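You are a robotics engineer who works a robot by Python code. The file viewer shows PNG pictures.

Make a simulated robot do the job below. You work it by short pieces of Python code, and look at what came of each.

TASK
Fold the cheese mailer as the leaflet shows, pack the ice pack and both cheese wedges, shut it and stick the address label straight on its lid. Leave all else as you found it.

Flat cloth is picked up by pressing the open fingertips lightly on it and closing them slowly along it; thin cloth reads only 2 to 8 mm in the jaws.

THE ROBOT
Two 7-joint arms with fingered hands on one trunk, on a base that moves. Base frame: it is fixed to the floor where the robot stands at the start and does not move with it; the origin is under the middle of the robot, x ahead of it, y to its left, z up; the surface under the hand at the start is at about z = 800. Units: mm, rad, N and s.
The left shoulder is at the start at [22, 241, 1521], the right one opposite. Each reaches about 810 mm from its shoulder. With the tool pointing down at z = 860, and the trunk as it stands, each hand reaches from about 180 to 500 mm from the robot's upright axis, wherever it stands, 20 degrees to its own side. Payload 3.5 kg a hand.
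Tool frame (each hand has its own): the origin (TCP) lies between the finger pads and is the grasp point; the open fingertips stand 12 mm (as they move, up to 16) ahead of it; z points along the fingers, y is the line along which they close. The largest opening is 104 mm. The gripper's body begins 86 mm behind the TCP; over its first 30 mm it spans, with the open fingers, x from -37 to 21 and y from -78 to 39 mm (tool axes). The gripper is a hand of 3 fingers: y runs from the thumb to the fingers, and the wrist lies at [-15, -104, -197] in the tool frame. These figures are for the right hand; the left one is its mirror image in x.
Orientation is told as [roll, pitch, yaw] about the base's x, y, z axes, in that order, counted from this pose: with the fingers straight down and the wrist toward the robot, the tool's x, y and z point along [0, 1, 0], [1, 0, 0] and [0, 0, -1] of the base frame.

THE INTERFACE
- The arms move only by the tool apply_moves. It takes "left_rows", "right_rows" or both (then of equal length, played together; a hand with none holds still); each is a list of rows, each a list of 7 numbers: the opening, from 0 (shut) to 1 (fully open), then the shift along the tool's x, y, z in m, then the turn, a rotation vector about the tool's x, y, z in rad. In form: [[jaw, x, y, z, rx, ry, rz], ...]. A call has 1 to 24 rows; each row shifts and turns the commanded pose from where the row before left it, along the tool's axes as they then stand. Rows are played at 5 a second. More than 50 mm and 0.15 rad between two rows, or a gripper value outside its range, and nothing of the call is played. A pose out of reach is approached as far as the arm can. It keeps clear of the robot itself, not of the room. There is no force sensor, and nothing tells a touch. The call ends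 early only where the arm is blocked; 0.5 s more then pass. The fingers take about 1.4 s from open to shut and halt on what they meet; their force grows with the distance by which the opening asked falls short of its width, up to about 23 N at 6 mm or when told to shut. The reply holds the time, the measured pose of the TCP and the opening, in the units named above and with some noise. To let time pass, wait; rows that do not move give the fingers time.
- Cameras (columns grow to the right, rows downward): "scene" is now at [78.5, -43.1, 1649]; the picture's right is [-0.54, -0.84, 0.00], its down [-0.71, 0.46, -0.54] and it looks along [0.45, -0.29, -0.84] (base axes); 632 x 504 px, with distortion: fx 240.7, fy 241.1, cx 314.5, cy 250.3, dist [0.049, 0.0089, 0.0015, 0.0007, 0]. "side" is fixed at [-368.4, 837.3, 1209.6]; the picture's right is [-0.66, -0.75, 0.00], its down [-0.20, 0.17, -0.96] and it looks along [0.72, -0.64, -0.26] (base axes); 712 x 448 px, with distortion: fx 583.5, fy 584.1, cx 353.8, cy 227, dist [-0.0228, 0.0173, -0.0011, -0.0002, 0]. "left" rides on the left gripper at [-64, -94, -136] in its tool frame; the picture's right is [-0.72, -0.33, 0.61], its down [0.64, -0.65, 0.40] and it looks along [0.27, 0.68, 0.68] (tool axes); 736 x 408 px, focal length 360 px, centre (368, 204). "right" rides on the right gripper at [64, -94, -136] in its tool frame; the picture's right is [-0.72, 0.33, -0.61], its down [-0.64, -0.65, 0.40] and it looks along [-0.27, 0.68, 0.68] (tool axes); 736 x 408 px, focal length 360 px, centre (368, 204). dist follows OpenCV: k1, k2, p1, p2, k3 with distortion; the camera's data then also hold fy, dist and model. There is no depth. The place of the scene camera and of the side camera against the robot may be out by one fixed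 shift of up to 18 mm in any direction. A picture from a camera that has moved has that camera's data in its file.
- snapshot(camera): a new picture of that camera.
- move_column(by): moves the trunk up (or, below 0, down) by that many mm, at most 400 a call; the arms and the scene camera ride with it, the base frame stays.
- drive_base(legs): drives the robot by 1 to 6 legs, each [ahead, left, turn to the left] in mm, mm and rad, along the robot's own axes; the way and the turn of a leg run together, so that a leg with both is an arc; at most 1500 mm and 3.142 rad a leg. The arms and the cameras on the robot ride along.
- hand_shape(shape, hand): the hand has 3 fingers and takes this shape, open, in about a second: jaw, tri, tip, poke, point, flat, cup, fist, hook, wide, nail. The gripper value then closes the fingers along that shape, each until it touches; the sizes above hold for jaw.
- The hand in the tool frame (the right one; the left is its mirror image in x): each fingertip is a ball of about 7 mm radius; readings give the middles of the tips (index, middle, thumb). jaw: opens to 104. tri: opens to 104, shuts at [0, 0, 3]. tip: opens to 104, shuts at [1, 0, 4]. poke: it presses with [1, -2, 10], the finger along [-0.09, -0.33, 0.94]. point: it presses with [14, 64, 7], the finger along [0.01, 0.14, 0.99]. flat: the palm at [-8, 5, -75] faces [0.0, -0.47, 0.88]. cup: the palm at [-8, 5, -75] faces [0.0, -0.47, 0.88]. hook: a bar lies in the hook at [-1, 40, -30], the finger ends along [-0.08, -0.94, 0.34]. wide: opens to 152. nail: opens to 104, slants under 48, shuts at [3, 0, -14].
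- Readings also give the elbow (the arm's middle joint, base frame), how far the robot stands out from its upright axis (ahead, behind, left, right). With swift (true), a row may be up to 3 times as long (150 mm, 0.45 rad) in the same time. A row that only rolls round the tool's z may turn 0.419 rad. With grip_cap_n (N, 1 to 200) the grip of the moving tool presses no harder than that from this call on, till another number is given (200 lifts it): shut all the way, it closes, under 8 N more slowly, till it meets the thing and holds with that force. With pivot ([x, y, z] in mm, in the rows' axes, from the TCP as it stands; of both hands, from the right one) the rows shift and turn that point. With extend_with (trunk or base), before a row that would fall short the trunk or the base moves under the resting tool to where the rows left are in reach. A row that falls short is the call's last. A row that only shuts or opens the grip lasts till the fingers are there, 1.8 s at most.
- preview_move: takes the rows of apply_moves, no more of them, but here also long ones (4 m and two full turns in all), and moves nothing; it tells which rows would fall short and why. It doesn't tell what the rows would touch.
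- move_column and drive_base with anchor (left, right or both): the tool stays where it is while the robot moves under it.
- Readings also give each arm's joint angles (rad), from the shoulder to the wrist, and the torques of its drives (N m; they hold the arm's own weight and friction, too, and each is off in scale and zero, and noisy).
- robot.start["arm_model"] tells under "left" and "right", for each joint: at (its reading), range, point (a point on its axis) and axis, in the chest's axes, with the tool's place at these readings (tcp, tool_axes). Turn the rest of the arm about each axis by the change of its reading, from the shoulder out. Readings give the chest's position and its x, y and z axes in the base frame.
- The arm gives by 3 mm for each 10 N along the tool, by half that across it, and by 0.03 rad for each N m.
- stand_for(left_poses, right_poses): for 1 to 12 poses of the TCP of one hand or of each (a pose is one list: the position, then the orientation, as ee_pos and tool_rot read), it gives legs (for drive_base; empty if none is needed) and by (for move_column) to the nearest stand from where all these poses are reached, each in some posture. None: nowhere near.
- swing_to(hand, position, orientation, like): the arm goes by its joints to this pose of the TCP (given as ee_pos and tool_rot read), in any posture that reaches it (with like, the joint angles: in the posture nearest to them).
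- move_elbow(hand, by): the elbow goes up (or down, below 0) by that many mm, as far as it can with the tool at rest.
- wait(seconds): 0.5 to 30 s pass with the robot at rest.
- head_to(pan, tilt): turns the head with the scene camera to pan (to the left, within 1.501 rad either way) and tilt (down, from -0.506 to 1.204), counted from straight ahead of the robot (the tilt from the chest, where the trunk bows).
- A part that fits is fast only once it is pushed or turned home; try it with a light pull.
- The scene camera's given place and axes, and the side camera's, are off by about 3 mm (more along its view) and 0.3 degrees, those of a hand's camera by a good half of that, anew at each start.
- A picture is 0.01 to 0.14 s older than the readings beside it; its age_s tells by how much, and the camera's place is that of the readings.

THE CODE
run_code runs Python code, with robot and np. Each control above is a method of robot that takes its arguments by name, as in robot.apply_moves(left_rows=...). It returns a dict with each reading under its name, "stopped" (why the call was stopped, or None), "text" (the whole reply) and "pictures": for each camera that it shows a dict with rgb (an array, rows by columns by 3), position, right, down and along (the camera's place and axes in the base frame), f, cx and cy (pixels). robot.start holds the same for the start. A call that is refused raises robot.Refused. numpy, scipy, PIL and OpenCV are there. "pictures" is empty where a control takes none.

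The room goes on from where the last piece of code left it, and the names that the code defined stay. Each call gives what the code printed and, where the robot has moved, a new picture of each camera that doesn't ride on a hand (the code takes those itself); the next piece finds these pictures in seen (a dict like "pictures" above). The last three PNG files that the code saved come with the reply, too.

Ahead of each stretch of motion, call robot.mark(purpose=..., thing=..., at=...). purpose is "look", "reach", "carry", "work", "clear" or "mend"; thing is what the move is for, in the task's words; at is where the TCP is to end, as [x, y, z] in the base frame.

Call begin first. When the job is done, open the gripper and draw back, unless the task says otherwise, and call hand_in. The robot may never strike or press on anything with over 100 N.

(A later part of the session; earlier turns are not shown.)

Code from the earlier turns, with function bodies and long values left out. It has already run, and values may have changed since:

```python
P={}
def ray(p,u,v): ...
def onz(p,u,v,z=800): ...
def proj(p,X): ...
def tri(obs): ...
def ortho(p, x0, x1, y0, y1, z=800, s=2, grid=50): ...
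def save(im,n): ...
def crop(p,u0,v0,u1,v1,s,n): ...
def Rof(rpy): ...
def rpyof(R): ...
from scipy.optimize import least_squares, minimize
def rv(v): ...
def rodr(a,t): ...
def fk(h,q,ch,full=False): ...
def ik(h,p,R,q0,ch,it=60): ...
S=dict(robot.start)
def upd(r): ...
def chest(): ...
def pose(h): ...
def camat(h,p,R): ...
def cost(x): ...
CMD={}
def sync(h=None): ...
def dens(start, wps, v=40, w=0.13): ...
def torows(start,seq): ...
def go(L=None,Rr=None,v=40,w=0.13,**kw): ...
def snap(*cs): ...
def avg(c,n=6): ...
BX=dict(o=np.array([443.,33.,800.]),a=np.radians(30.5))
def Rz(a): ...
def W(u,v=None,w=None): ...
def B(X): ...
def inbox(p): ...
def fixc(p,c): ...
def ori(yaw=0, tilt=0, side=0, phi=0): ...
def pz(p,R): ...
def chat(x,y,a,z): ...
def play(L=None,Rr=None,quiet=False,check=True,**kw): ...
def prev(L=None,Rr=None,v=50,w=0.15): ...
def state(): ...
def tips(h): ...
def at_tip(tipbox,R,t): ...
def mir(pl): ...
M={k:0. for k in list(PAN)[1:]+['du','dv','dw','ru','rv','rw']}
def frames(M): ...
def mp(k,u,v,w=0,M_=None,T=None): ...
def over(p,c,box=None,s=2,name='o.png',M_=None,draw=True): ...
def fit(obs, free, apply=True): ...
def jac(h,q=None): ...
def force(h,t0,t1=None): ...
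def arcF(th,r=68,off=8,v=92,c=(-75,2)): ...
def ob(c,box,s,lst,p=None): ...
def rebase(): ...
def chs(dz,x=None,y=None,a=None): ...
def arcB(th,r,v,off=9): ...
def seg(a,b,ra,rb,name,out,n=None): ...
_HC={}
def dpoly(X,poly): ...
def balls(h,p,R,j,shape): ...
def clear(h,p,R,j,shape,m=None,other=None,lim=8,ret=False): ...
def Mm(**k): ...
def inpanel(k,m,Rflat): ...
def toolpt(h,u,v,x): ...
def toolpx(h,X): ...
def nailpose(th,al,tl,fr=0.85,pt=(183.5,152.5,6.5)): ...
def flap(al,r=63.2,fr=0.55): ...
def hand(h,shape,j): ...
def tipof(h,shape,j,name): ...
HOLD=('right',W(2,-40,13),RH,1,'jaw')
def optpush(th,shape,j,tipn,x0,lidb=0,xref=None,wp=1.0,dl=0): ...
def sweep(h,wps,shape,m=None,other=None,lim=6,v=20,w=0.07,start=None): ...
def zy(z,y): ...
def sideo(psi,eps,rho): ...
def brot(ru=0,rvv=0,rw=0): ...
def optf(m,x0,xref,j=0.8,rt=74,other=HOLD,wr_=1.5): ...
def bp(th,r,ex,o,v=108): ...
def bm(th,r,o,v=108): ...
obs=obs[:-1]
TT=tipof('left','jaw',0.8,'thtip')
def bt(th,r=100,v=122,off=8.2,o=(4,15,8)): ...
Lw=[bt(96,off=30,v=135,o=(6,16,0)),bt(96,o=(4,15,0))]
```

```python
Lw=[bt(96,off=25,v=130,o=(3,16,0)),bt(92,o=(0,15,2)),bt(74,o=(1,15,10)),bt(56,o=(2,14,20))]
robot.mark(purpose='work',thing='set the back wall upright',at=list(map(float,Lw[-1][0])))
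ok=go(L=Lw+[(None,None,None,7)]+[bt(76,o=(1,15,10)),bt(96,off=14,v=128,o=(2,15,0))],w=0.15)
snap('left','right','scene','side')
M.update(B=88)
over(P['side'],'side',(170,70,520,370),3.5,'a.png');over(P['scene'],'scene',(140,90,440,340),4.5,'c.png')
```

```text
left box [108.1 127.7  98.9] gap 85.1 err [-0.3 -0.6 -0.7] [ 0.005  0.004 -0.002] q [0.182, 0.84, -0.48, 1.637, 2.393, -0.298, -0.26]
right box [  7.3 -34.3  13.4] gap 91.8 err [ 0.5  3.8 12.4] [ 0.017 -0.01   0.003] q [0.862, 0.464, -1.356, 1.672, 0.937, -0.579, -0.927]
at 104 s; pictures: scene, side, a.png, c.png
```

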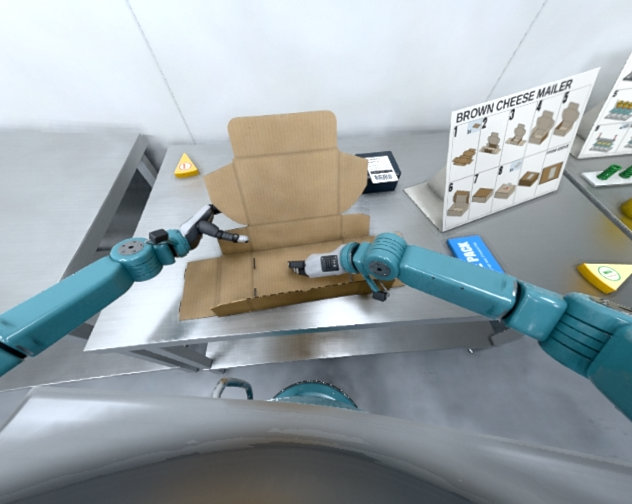

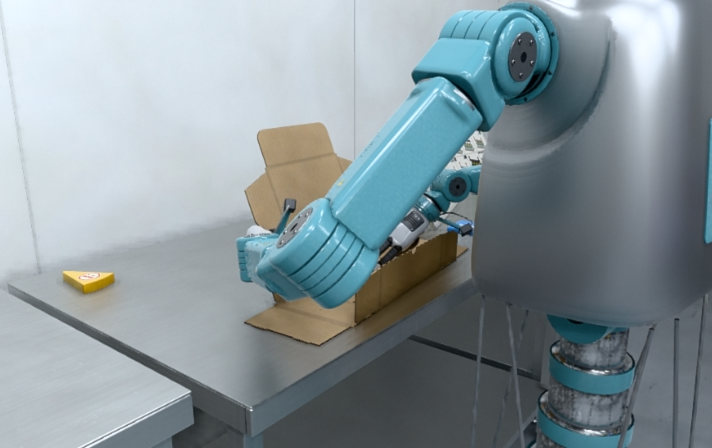

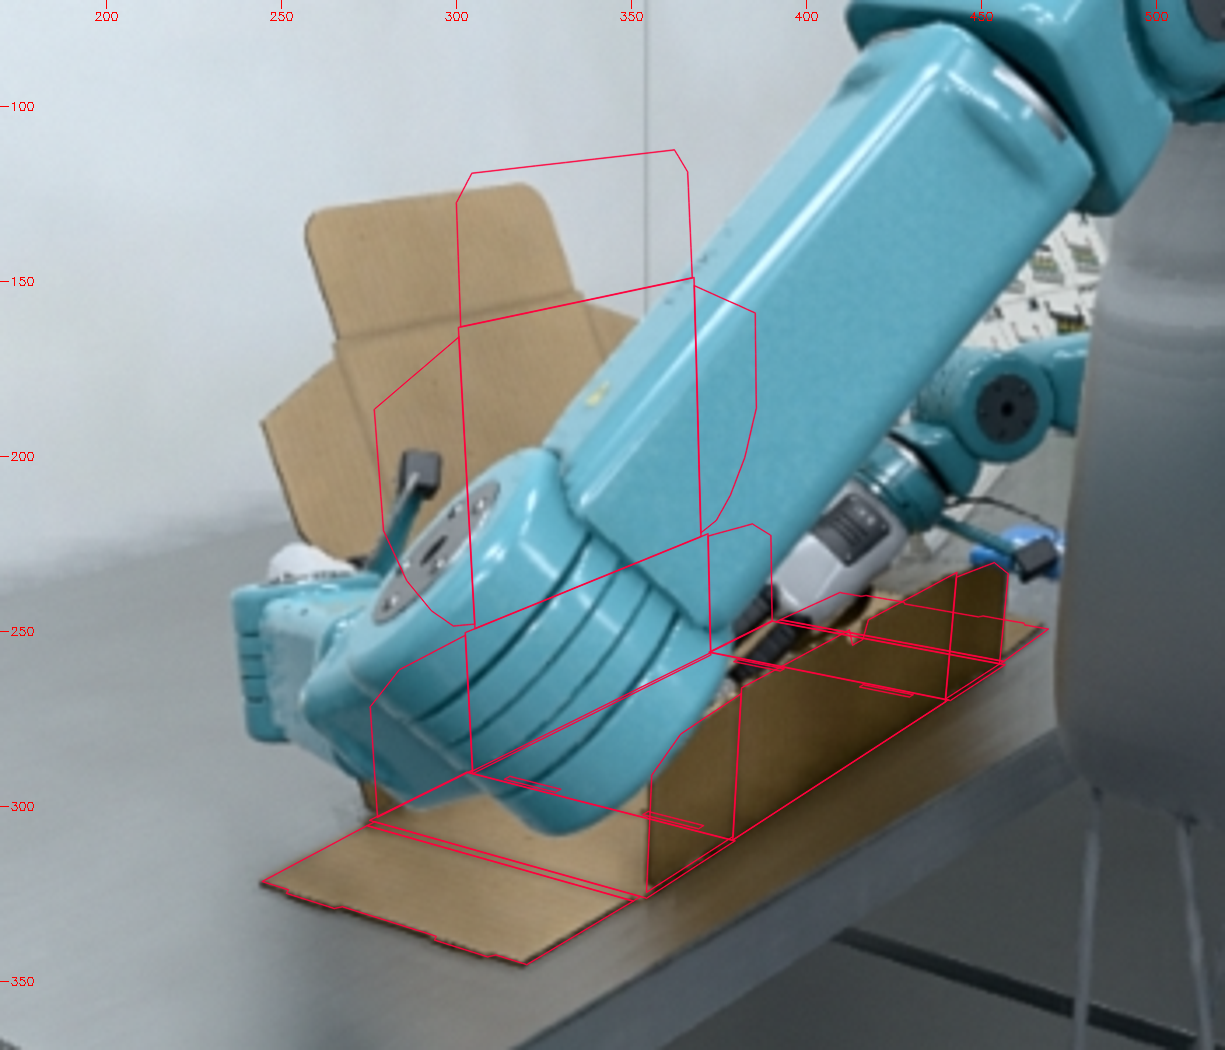

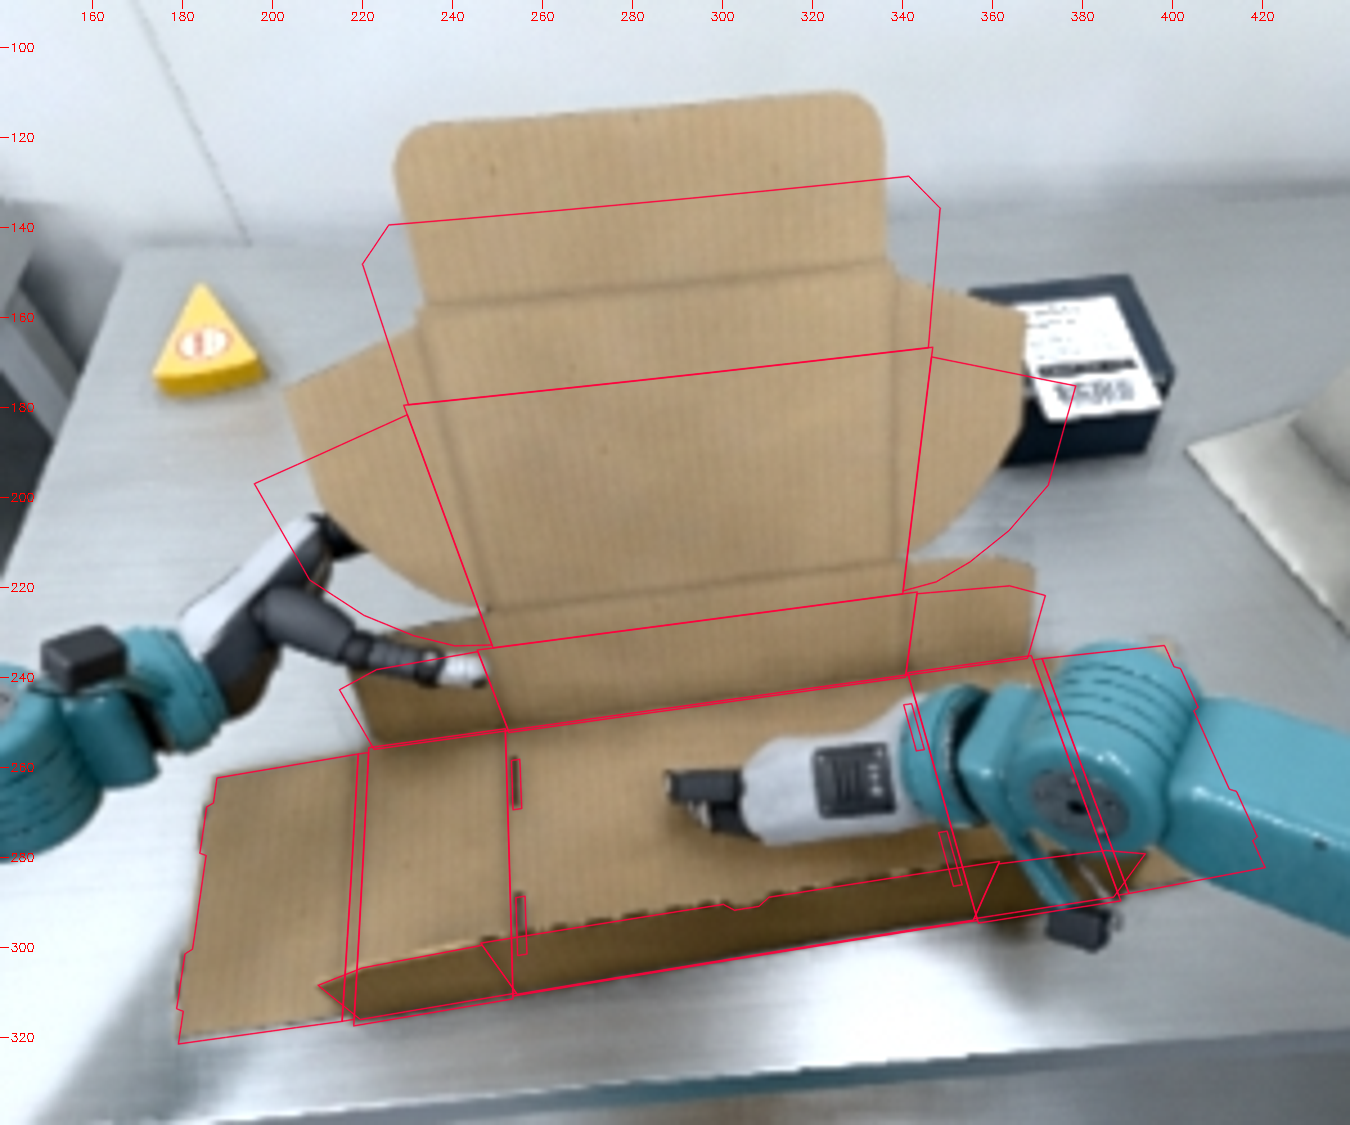

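```python
M.update(B=68)
Lw=[bp(58,80,0,(14,16,4),v=114),bp(74,74,0,(20,17,2)),bp(87,74,1,(18,18,0)),bp(100,74,2,(17,18,0)),bm(113,63,(16,18,0)),bm(124,66,(15,17,0))]
print(sweep('left',Lw[:1],'jaw'))
robot.mark(purpose='mend',thing='set the back wall upright',at=list(map(float,Lw[-1][0])))
ok=go(L=Lw+[(None,None,None,8)],w=0.15,quiet=True)
t=tips('left')[1];print(t,np.degrees(np.arctan2(t[2]-1,t[0]-84)+np.arcsin(8/np.hypot(t[2]-1,t[0]-84))))
ok=go(L=[bm(106,62,(16,18,0)),bm(90,60,(16,18,0)),bm(72,58,(16,18,0),v=135)],w=0.15)
snap('left','right','scene','side')
M.update(B=87)
over(P['side'],'side',(170,70,520,370),3.5,'a.png');over(P['scene'],'scene',(140,90,440,340),4.5,'c.png')
```

```text
{'palm-BL': (4, 2)}
[ 51.50117735 107.32774777  60.77594993] 125.28433107229296
left box [ 59.5 148.4  65.4] gap 84.6 err [-2.7  0.5  0.2] [ 0.004  0.007 -0.004] q [0.161, 0.852, -0.463, 1.508, 2.419, -0.632, -0.405]
right box [  7.3 -34.4  13.6] gap 91.7 err [ 0.5  3.6 12.6] [ 0.017 -0.01   0.003] q [0.862, 0.466, -1.356, 1.676, 0.935, -0.581, -0.927]
at 109 s; pictures: scene, side, a.png, c.png
```

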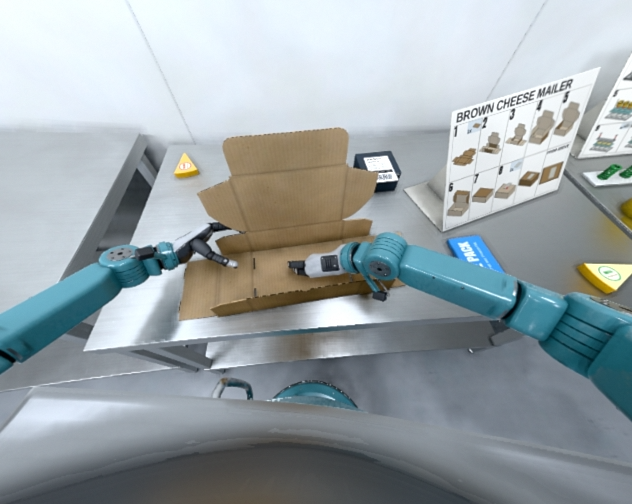

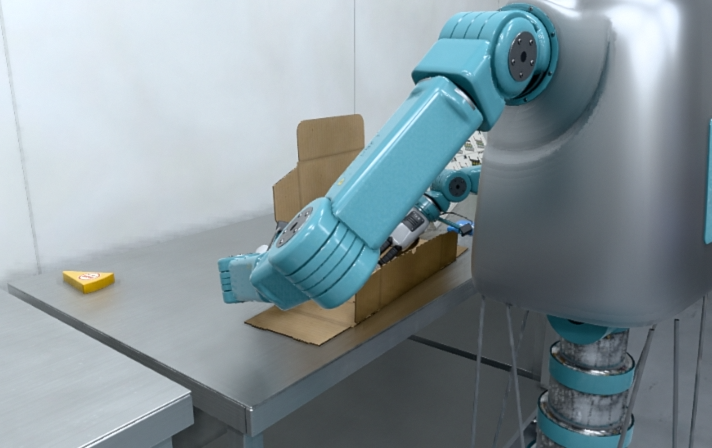

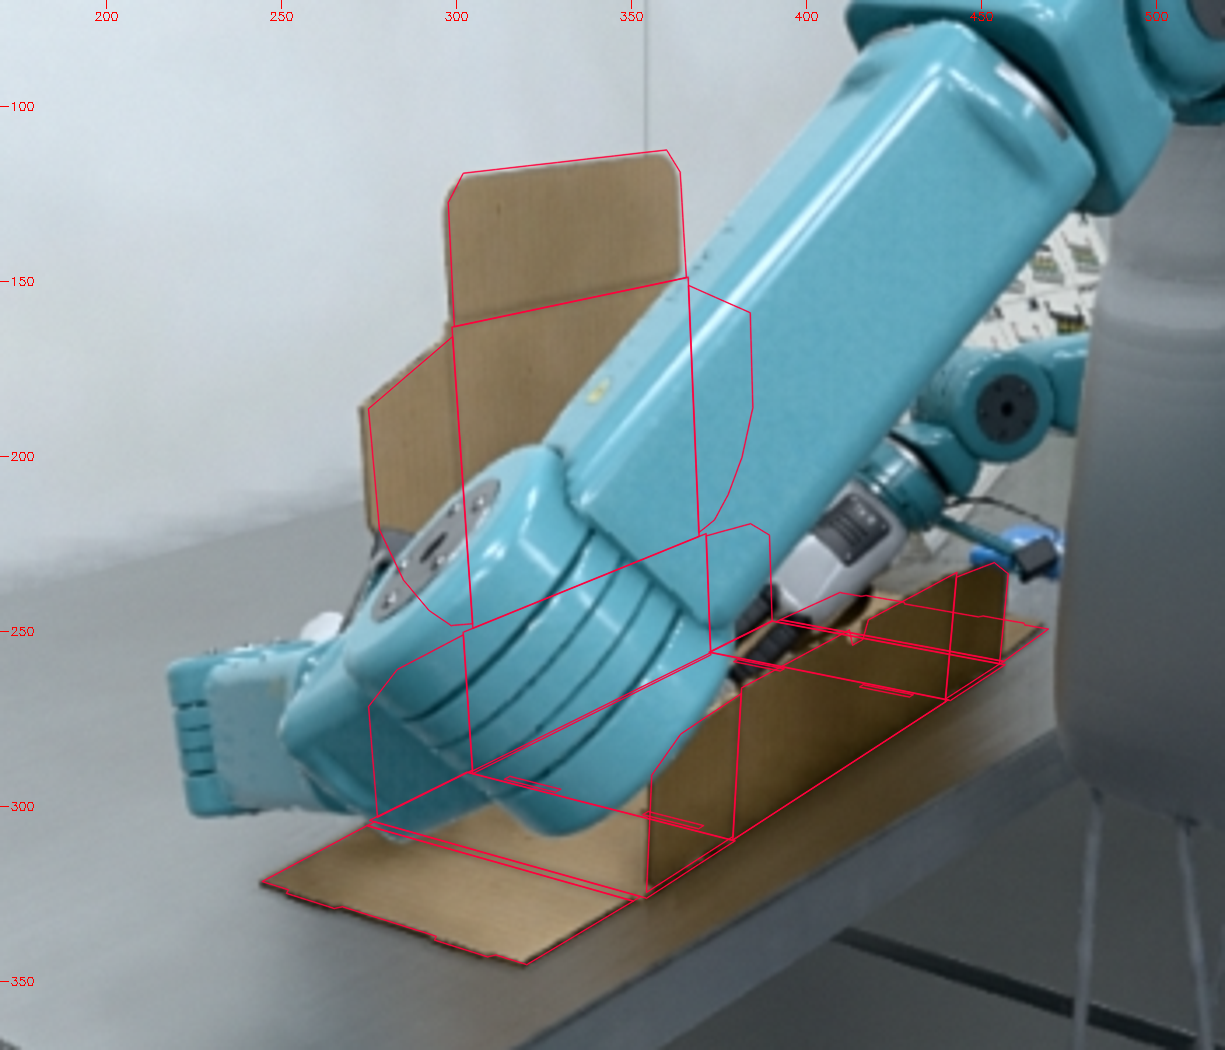

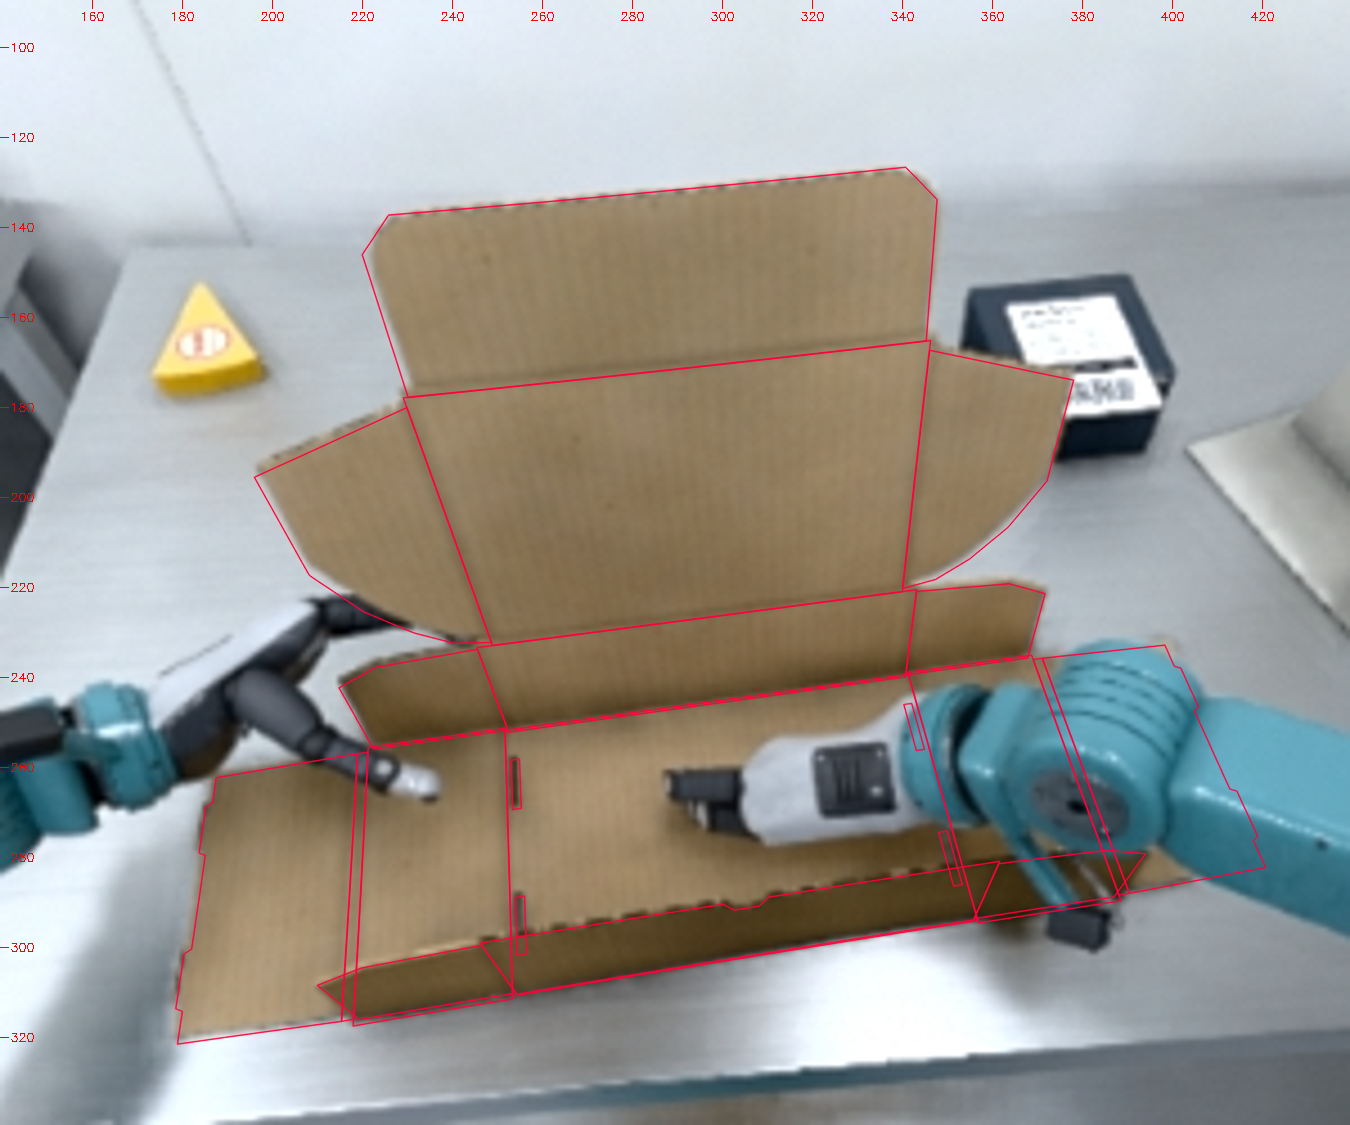

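```python
M.update(B=86.5,DL=0)
_HC.clear()
def hand(h,shape,j):
    key=(h,shape,round(j,2))
    if key in _HC:return _HC[key]
    o=[];g=52*j+7;zt=2.5;dy=np.interp(j,[0,.5],[14,9]);dz=-np.sqrt(21**2-dy**2)
    if shape=='nail' and j<0.66:
        g=np.interp(j,[0,.42,.52,.66],[8,29.7,34.5,41.5]);zt=np.interp(j,[.42,.52,.66],[-15,-10,1]);dy=np.interp(j,[.42,.52,.66],[20,18,10]);dz=np.interp(j,[.42,.52,.66],[-3,-11.5,-19])
    fx=[('idx',6),('mid',-11)] if shape=='jaw' else [('idx',0)]
    for nm,x in fx:
        tip=[x,g,zt+1];dip=[x,g+dy*.9,zt+1+dz*.85];pip=[x,0.6*(g+dy*.85)+22,-37];mcp=[x*1.2,34,-72]
        o.append((nm+'tip',np.array(tip,float),7));seg(np.add(tip,dip)/2,dip,7,8,nm,o);seg(dip,pip,8,9,nm,o);seg(pip,mcp,9,10,nm,o)
    if shape=='nail':
        seg([-11,34,-72],[-11,38,-32],10,9,'curl',o);seg([-11,38,-32],[-10,12,-30],9,8,'curl',o);seg([-10,12,-30],[-9,-4,-47],8,7,'curl',o)
    tip=[0,-g,zt];ip=[0,-g-dy,zt+dz];mc=[0,-(0.55*(g+dy)+25),-52]
    o.append(('thtip',np.array(tip,float),7));seg(np.add(tip,ip)/2,ip,7.3,9.4,'th',o);seg(ip,mc,9.4,11,'th',o);seg(mc,[0,-45,-92],12,21,'th',o)
    for x in(4,-14):seg([x,24,-85],[x-6,-55,-135],17,24,'palm',o)
    seg([-14,-70,-152],[-15,-104,-197],33,50,'wrist',o)
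    seg([10,-95,-165],[64,-94,-136],8,8,'cam',o);o.append(('cam',np.array([64,-94,-136.]),21))
    nm=np.array([a for a,b,c in o]);X=np.array([b for a,b,c in o]);r=np.array([c for a,b,c in o],float)
    if h=='left':X=X*[-1,1,1]
    _HC[key]=(nm,X,r);return _HC[key]
def other_of(h):
    o='right' if h=='left' else 'left';return (o,pose(o)[0],pose(o)[1],CMD[o][2],S[o+'_shape'])
def push(h,k,m,pt,Rref,j=0.0,shape='jaw',side=-1,other=None,wr=6,gap=0,soft=(),ch=None,marg=7):
    # fingertips bear on panel k (outer face: side=-1) at panel point pt; hand turned as little as needed from Rref
    T=frames(m);Rk,tk=T[k];nm,Xh,rh=hand(h,shape,j);istip=np.char.endswith(nm,'tip');c0=Xh[istip].mean(0)
    ch=ch or chest();sg=1 if h=='left' else -1;sh=ch[0]+ch[1]@[20,240.5*sg,0]
    def mk(x):
        R=rv(x)@Rref;p=W(Rk@[pt[0],pt[1],0]+tk)-R@c0
        z=((B(p+Xh[istip]@R.T)-tk)@Rk)[:,2]*side
        return p+Rz(BX['a'])@Rk[:,2]*side*(8+gap-z.min()),R
    def res(x):
        p,R=mk(x);_,D=clear(h,p,R,j,shape,m,other,ret=True);r=[]
        for kk,d in D.items():
            if kk==k:r.append(np.where(istip,0,np.maximum(0,1-d))*0.6)
            elif kk=='other':r.append(np.maximum(0,22-d))
            else:r.append(np.maximum(0,marg-d)*(0.2 if kk in soft else 1))
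        w_=p+R@[15*sg,-104,-197];ax=R@[0,0.605,0.796];fa=(w_-sh)/np.linalg.norm(w_-sh);wc=ch[1].T@(w_-ch[0])
        r.append([max(0,np.linalg.norm(w_-sh)-550)*0.5,max(0,np.degrees(np.arccos(ax@fa))-80)*0.5,max(0,1.0-np.hypot(wc[0]/225,wc[1]/300))*150]);r.append(wr*x)
        return np.concatenate(r)
    o=least_squares(res,np.zeros(3)+1e-3,max_nfev=30);p,R=mk(o.x);return p,R,o.cost
def desc(R):
    Rb=Rz(-BX['a'])@R;return 'z',np.round(Rb[:,2],2),'y',np.round(Rb[:,1],2)
OT=other_of('left')
def earplan(h,k,R,angles,other,r=60,z=42):
    out=[];su=1 if k[0]=='B' else -1;sv=1 if k[1]=='L' else -1
    for a in angles:
        m=Mm(**{k:a});p,R,c=push(h,k,m,(su*(84+z),sv*(124.5+r)),R,other=other)
        print(k,a,np.round(B(p)),round(c,1),desc(R),clear(h,p,R,0,'jaw',m,other,lim=4));out.append((p,R,0.0))
    return out
EB=earplan('left','BL',sideo(15,35,0),[0,25,50,75,100,118,131],OT)
M['BL']=90
EF=earplan('left','FL',sideo(-20,50,0),[0,25,50,75,100,118,131],OT);M['BL']=0
```

```text
BL 0 [100. 185.  44.] 20.4 ('z', array([ 0.38, -0.72, -0.57]), 'y', array([0.92, 0.27, 0.28])) {'th-BL': -7, 'thtip-BL': 0}
BL 25 [ 73. 185.  46.] 16.5 ('z', array([ 0.67, -0.45, -0.59]), 'y', array([0.72, 0.59, 0.37])) {'th-BL': -7, 'thtip-BL': 0}
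BL 50 [ 49. 173.  47.] 17.5 ('z', array([ 0.7 , -0.08, -0.71]), 'y', array([0.49, 0.78, 0.39])) {'th-BL': -7, 'thtip-BL': 0}
BL 75 [ 32. 153.  49.] 19.5 ('z', array([ 0.63,  0.18, -0.76]), 'y', array([0.24, 0.89, 0.4 ])) {'th-BL': -7, 'thtip-BL': 0}
BL 100 [ 24. 128.  50.] 39.7 ('z', array([ 0.46,  0.16, -0.87]), 'y', array([0.1 , 0.97, 0.23])) {'th-BL': -7, 'thtip-BL': 0}
BL 118 [ 25. 106.  50.] 5.6 ('z', array([ 0.59, -0.25, -0.77]), 'y', array([0.5 , 0.86, 0.1 ])) {'th-BL': -1, 'thtip-BL': 0, 'idxtip-BL': 3}
BL 131 [31. 92. 49.] 0.0 ('z', array([ 0.59, -0.25, -0.77]), 'y', array([0.5 , 0.86, 0.1 ])) {'thtip-BL': 0, 'idxtip-BL': 0, 'th-BL': 3}
FL 0 [-102.  184.   46.] 33.3 ('z', array([-0.18, -0.59, -0.79]), 'y', array([ 0.74,  0.44, -0.51])) {'idx-FL': -6, 'mid-FL': -1, 'idxtip-FL': 0}
FL 25 [-76. 186.  48.] 2.3 ('z', array([ 0.06, -0.65, -0.76]), 'y', array([ 0.58,  0.64, -0.5 ])) {'idxtip-FL': 0, 'idx-FL': 0}
FL 50 [-49. 174.  49.] 0.0 ('z', array([ 0.06, -0.65, -0.76]), 'y', array([ 0.58,  0.64, -0.5 ])) {'idxtip-FL': 0, 'thtip-FL': 4}
FL 75 [-32. 152.  50.] 0.0 ('z', array([ 0.06, -0.65, -0.75]), 'y', array([ 0.58,  0.64, -0.5 ])) {'thtip-FL': 0, 'th-FL': 1, 'idxtip-FL': 2}
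FL 100 [-25. 128.  50.] 0.5 ('z', array([-0.  , -0.75, -0.66]), 'y', array([ 0.61,  0.52, -0.6 ])) {'thtip-FL': 0, 'th-FL': 1}
FL 118 [-27. 109.  50.] 0.4 ('z', array([-0.05, -0.83, -0.56]), 'y', array([ 0.57,  0.44, -0.7 ])) {'thtip-FL': 0, 'th-FL': 1}
FL 131 [-32.  96.  50.] 0.2 ('z', array([-0.1 , -0.87, -0.49]), 'y', array([ 0.53,  0.37, -0.77])) {'thtip-FL': 0, 'th-FL': 1}
at 109 s; pictures: none, as the robot has not moved
```

```python
def push(h,k,m,pt,Rref,j=0.0,shape='jaw',side=-1,other=None,wr=6,gap=0,soft=(),ch=None,marg=7,use=('idxtip','midtip')):
    T=frames(m);Rk,tk=T[k];nm,Xh,rh=hand(h,shape,j);istip=np.isin(nm,use);c0=Xh[istip].mean(0)
    ch=ch or chest();sg=1 if h=='left' else -1;sh=ch[0]+ch[1]@[20,240.5*sg,0]
    def mk(x):
        R=rv(x)@Rref;p=W(Rk@[pt[0],pt[1],0]+tk)-R@c0
        z=((B(p+Xh[istip]@R.T)-tk)@Rk)[:,2]*side
        return p+Rz(BX['a'])@Rk[:,2]*side*(8+gap-z.min()),R
    def res(x):
        p,R=mk(x);_,D=clear(h,p,R,j,shape,m,other,ret=True);r=[]
        for kk,d in D.items():
            if kk==k:r.append(np.where(istip,0,np.maximum(0,0.5-d))*0.6)
            elif kk=='other':r.append(np.maximum(0,22-d))
            else:r.append(np.maximum(0,marg-d)*(0.2 if kk in soft else 1))
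        w_=p+R@[15*sg,-104,-197];ax=R@[0,0.605,0.796];fa=(w_-sh)/np.linalg.norm(w_-sh);wc=ch[1].T@(w_-ch[0])
        r.append([max(0,np.linalg.norm(w_-sh)-550)*0.5,max(0,np.degrees(np.arccos(ax@fa))-80)*0.5,max(0,1.0-np.hypot(wc[0]/225,wc[1]/300))*150]);r.append(wr*x)
        return np.concatenate(r)
    o=least_squares(res,np.zeros(3)+1e-3,max_nfev=30);p,R=mk(o.x);return p,R,o.cost
def earplan(h,k,items,other,r=62,z=40,j=0.8,ch=None):
    out=[];su=1 if k[0]=='B' else -1;sv=1 if k[1]=='L' else -1
    for a,R in items:
        m=Mm(**{k:a});p,R,c=push(h,k,m,(su*(84+z),sv*(124.5+r)),R,j,other=other,ch=ch)
        print(k,a,np.round(B(p)),round(c,1),desc(R),clear(h,p,R,j,'jaw',m,other,lim=4));out.append((p,R,j))
    return out
EB=earplan('left','BL',[(a,sideo(ps,12,rho)) for a,ps,rho in[(-6,14,45),(25,10,60),(50,4,70),(75,-2,78),(100,-6,80),(118,-9,80),(131,-12,80)]],OT)
M['BL']=90
EF=earplan('left','FL',[(a,sideo(ps,12,rho)) for a,ps,rho in[(-8,-12,80),(25,-10,80),(50,-6,80),(75,-2,80),(100,2,80),(118,6,80),(131,9,80)]],OT);M['BL']=0
print(sweep('left',EB[:1],'jaw'))
prev(L=EB)
```

```text
BL -6 [ 74. 189.  76.] 0.0 ('z', array([-0.24, -0.95, -0.21]), 'y', array([ 0.72, -0.03, -0.69])) {'midtip-BL': 0}
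BL 25 [ 50. 185.  85.] 0.0 ('z', array([-0.17, -0.96, -0.21]), 'y', array([ 0.52,  0.09, -0.85])) {'midtip-BL': 0}
BL 50 [ 32. 168.  90.] 0.0 ('z', array([-0.07, -0.98, -0.21]), 'y', array([ 0.35,  0.17, -0.92])) {'midtip-BL': 0}
BL 75 [ 22. 143.  92.] 0.0 ('z', array([ 0.03, -0.98, -0.21]), 'y', array([ 0.2 ,  0.21, -0.96])) {'midtip-BL': 0}
BL 100 [ 19. 115.  93.] 0.0 ('z', array([ 0.1 , -0.97, -0.21]), 'y', array([ 0.15,  0.22, -0.96])) {'idxtip-BL': 0, 'midtip-BL': 2}
BL 118 [22. 98. 93.] 0.0 ('z', array([ 0.15, -0.97, -0.21]), 'y', array([ 0.14,  0.23, -0.96])) {'idxtip-BL': 0}
BL 131 [27. 85. 92.] 0.0 ('z', array([ 0.2 , -0.96, -0.21]), 'y', array([ 0.13,  0.24, -0.96])) {'idxtip-BL': 0}
FL -8 [-114.  176.   88.] 0.1 ('z', array([ 0.26, -0.94, -0.21]), 'y', array([ 0.1 ,  0.24, -0.97])) {'idxtip-FL': 0, 'idx-FL': 0}
FL 25 [-78. 180.  90.] 0.0 ('z', array([ 0.17, -0.96, -0.21]), 'y', array([ 0.14,  0.23, -0.96])) {'idxtip-FL': 0}
FL 50 [-52. 167.  91.] 0.0 ('z', array([ 0.1 , -0.97, -0.21]), 'y', array([ 0.15,  0.22, -0.96])) {'idxtip-FL': 0}
FL 75 [-35. 144.  92.] 0.0 ('z', array([ 0.03, -0.98, -0.21]), 'y', array([ 0.17,  0.21, -0.96])) {'idxtip-FL': 0}
FL 100 [-30. 116.  92.] 0.0 ('z', array([-0.03, -0.98, -0.21]), 'y', array([ 0.18,  0.2 , -0.96])) {'midtip-FL': 0, 'idxtip-FL': 2}
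FL 118 [-33.  99.  92.] 0.0 ('z', array([-0.1 , -0.97, -0.21]), 'y', array([ 0.19,  0.19, -0.96])) {'midtip-FL': 0}
FL 131 [-38.  87.  92.] 0.0 ('z', array([-0.15, -0.97, -0.21]), 'y', array([ 0.2 ,  0.18, -0.96])) {'midtip-FL': 0}
{}
15 every row is in reach
left fingertips at the last pose, as now bent (base frame): [[442.0, 161.0, 845.0], [426.0, 154.0, 843.0], [430.0, 133.0, 940.0]]
at 111 s; pictures: scene, side
```

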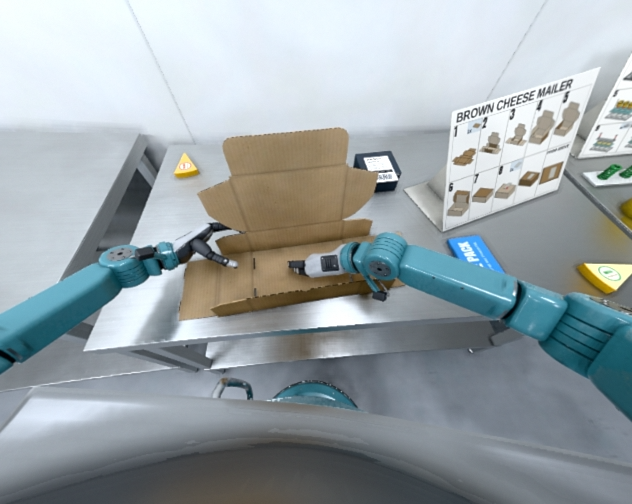

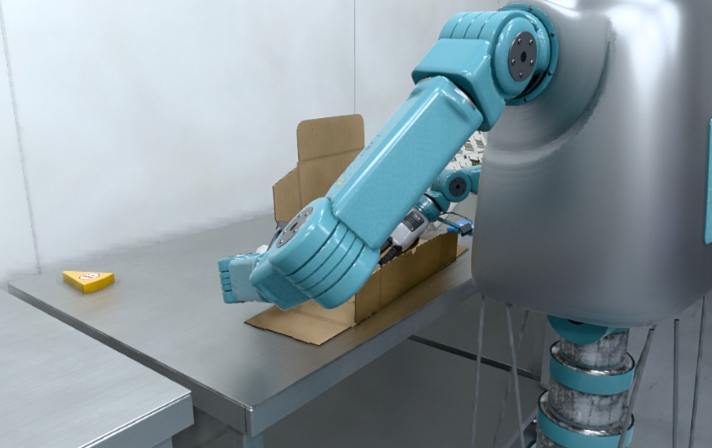

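```python
state()
for p,R,j in EB: print('EB',np.round(B(p)),desc(R),j)
for p,R,j in EF: print('EF',np.round(B(p)),desc(R),j)
print(np.round(B(CMD['left'][0])),desc(CMD['left'][1]))
for c in ['scene','side','left']: avg(c,3)
over(P['scene'],'scene',(130,60,500,400),2.5,'a.png')
over(P['side'],'side',(150,60,560,400),2.5,'b.png')
over(P['left'],'left',None,1.5,'c.png')
```

```text
left box [ 59.5 148.4  65.4] gap 84.6 err [-2.7  0.5  0.2] [ 0.004  0.007 -0.004] q [0.161, 0.852, -0.463, 1.508, 2.419, -0.632, -0.405]
right box [  7.3 -34.4  13.6] gap 91.7 err [ 0.5  3.6 12.6] [ 0.017 -0.01   0.003] q [0.862, 0.466, -1.356, 1.676, 0.935, -0.581, -0.927]
EB [ 74. 189.  76.] ('z', array([-0.24, -0.95, -0.21]), 'y', array([ 0.72, -0.03, -0.69])) 0.8
EB [ 50. 185.  85.] ('z', array([-0.17, -0.96, -0.21]), 'y', array([ 0.52,  0.09, -0.85])) 0.8
EB [ 32. 168.  90.] ('z', array([-0.07, -0.98, -0.21]), 'y', array([ 0.35,  0.17, -0.92])) 0.8
EB [ 22. 143.  92.] ('z', array([ 0.03, -0.98, -0.21]), 'y', array([ 0.2 ,  0.21, -0.96])) 0.8
EB [ 19. 115.  93.] ('z', array([ 0.1 , -0.97, -0.21]), 'y', array([ 0.15,  0.22, -0.96])) 0.8
EB [22. 98. 93.] ('z', array([ 0.15, -0.97, -0.21]), 'y', array([ 0.14,  0.23, -0.96])) 0.8
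EB [27. 85. 92.] ('z', array([ 0.2 , -0.96, -0.21]), 'y', array([ 0.13,  0.24, -0.96])) 0.8
EF [-114.  176.   88.] ('z', array([ 0.26, -0.94, -0.21]), 'y', array([ 0.1 ,  0.24, -0.97])) 0.8
EF [-78. 180.  90.] ('z', array([ 0.17, -0.96, -0.21]), 'y', array([ 0.14,  0.23, -0.96])) 0.8
EF [-52. 167.  91.] ('z', array([ 0.1 , -0.97, -0.21]), 'y', array([ 0.15,  0.22, -0.96])) 0.8
EF [-35. 144.  92.] ('z', array([ 0.03, -0.98, -0.21]), 'y', array([ 0.17,  0.21, -0.96])) 0.8
EF [-30. 116.  92.] ('z', array([-0.03, -0.98, -0.21]), 'y', array([ 0.18,  0.2 , -0.96])) 0.8
EF [-33.  99.  92.] ('z', array([-0.1 , -0.97, -0.21]), 'y', array([ 0.19,  0.19, -0.96])) 0.8
EF [-38.  87.  92.] ('z', array([-0.15, -0.97, -0.21]), 'y', array([ 0.2 ,  0.18, -0.96])) 0.8
[ 62. 148.  65.] ('z', array([-0.26, -0.91, -0.31]), 'y', array([ 0.96, -0.28,  0.  ]))
at 113 s; pictures: a.png, b.png, c.png
```

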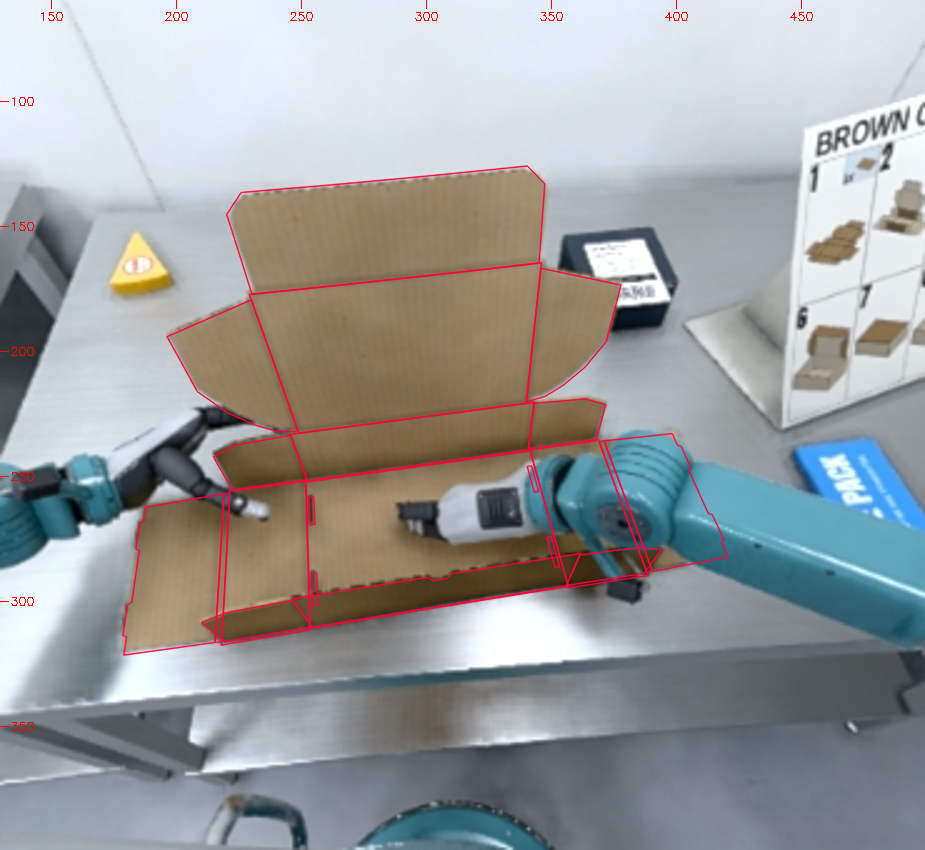

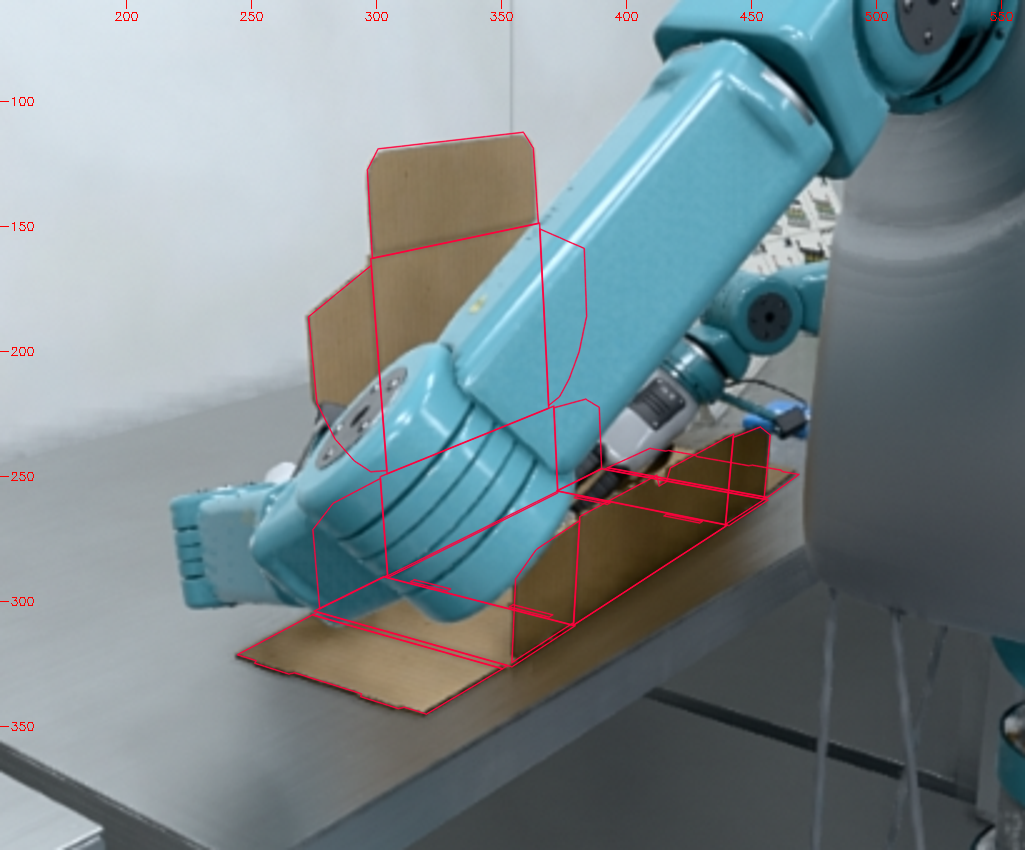

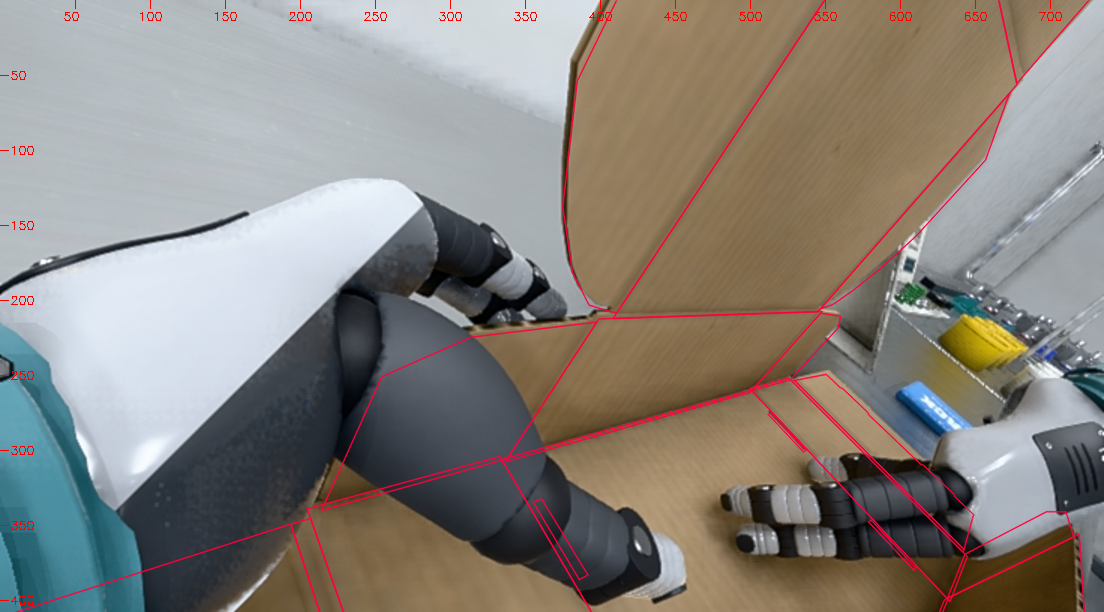

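```python
robot.mark(purpose='work',thing='cheese mailer: back-left corner ear',at=[float(x) for x in EB[-1][0]])
t0=list(S['left_joint torques'])
ok=go(L=EB+[(None,None,None,6)],w=0.15)
print(S['time'] if 'time' in S else '')
for c in ['scene','side','left']: snap(c)
m=Mm(BL=131)
over(P['scene'],'scene',(130,60,500,400),2.5,'a.png',M_=m)
over(P['right'] if False else snap('right')[0],'right',None,1.5,'b.png',M_=m)
over(P['left'],'left',None,1.5,'c.png',M_=m)
```

```text
left box [26.6 84.6 92.3] gap 84.0 err [-0.7 -0.8  0.1] [0.005 0.003 0.003] q [0.82, 1.122, -1.309, 2.115, 0.89, -0.602, 3.025]
right box [  7.4 -34.   13.3] gap 91.8 err [ 0.7  4.  12.3] [ 0.012 -0.011  0.005] q [0.864, 0.464, -1.358, 1.674, 0.937, -0.581, -0.929]
117.7
at 119 s; pictures: scene, side, a.png, b.png, c.png
```

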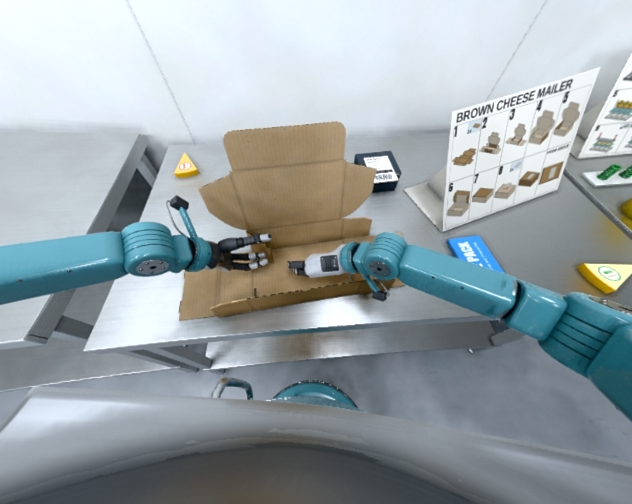

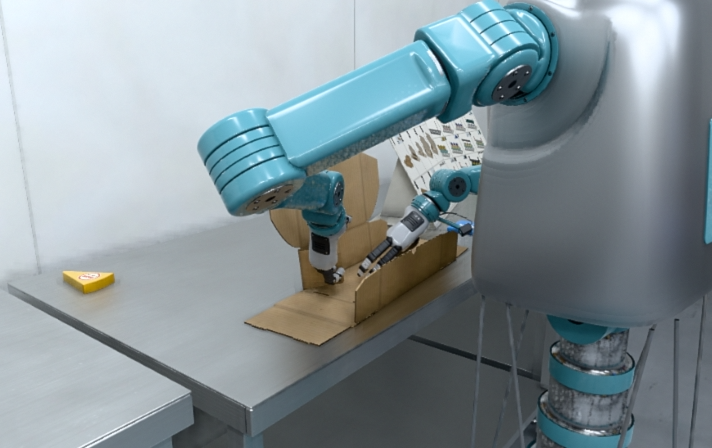

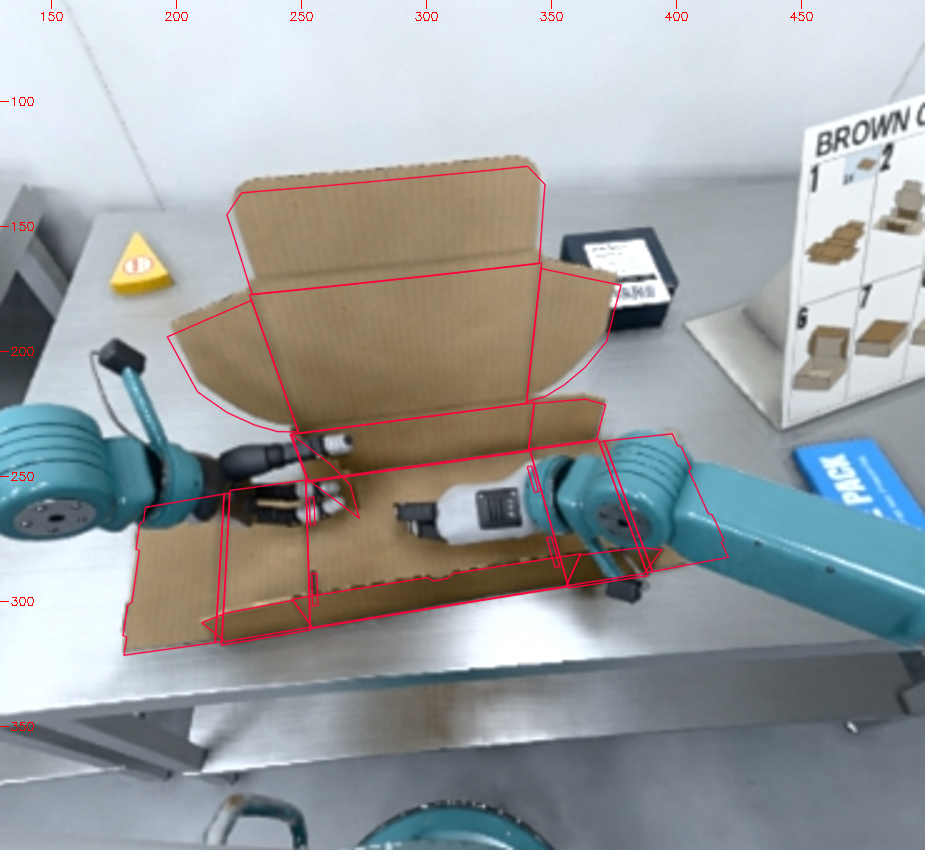

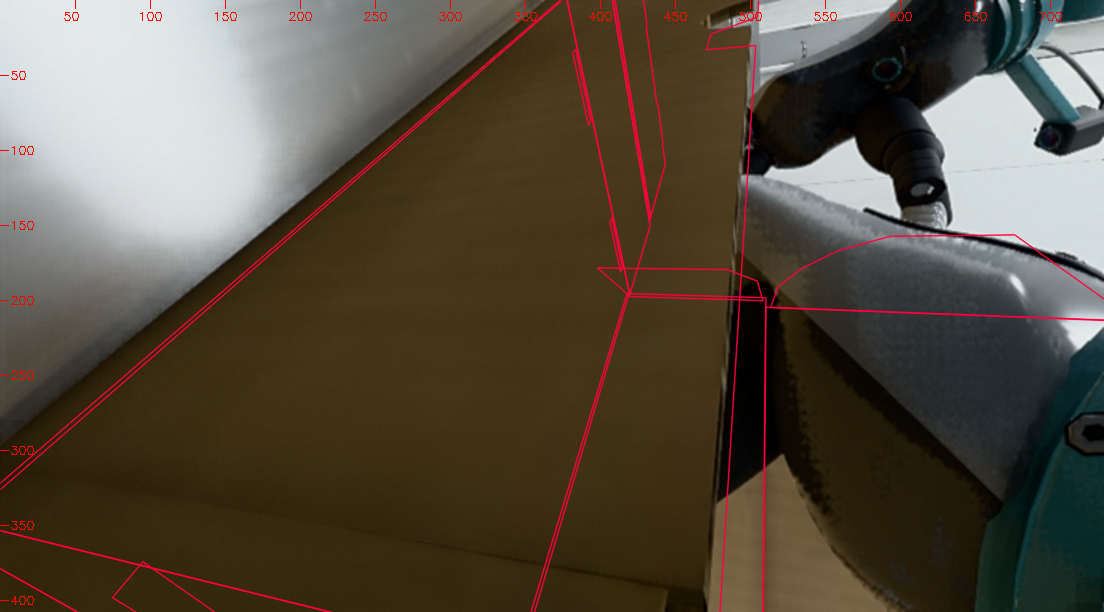

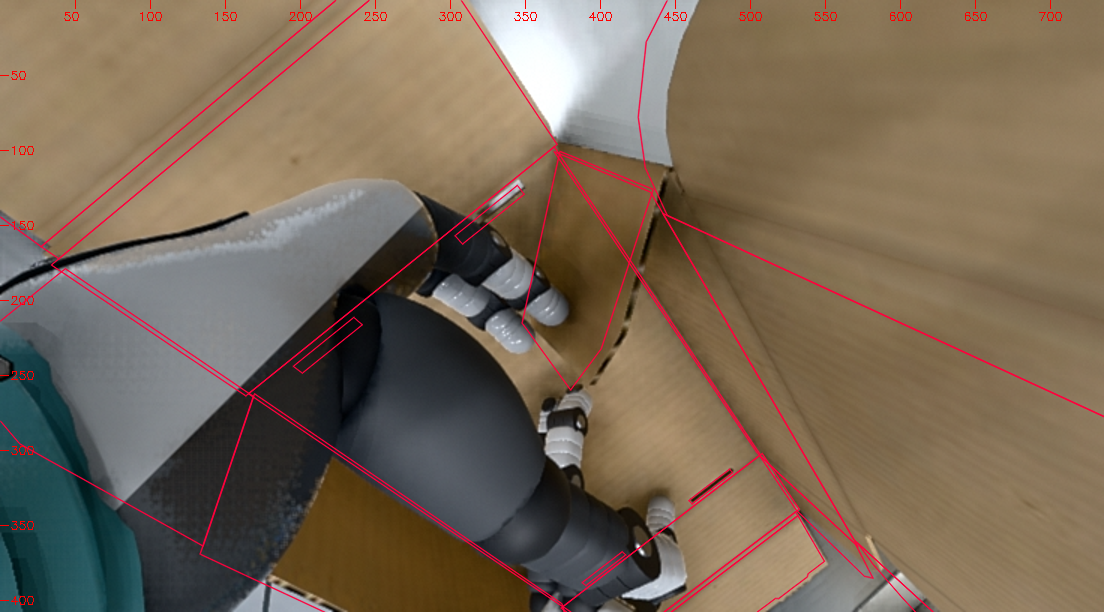

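```python
M['BL']=92
Rm=EF[0][1]
wps=[(W(12,130,93),EB[4][1],0.8),(W(-45,208,91),EF[1][1],0.8),(W(-100,214,89),Rm,0.8),(EF[0][0],Rm,0.8)]
print(sweep('left',wps[1:],'jaw',other=other_of('left'),lim=10,start=wps[0]))
print(B(CMD['left'][0]))
prev(L=wps)
```

```text
{'idxtip-FL': (2, 8), 'midtip-FL': (6, 6), 'idx-FL': (6, 9)}
[27.23899796 85.36026835 92.24104533]
6 every row is in reach
left fingertips at the last pose, as now bent (base frame): [[280.0, 212.0, 841.0], [265.0, 203.0, 839.0], [272.0, 184.0, 936.0]]
at 121 s; pictures: scene, side
```

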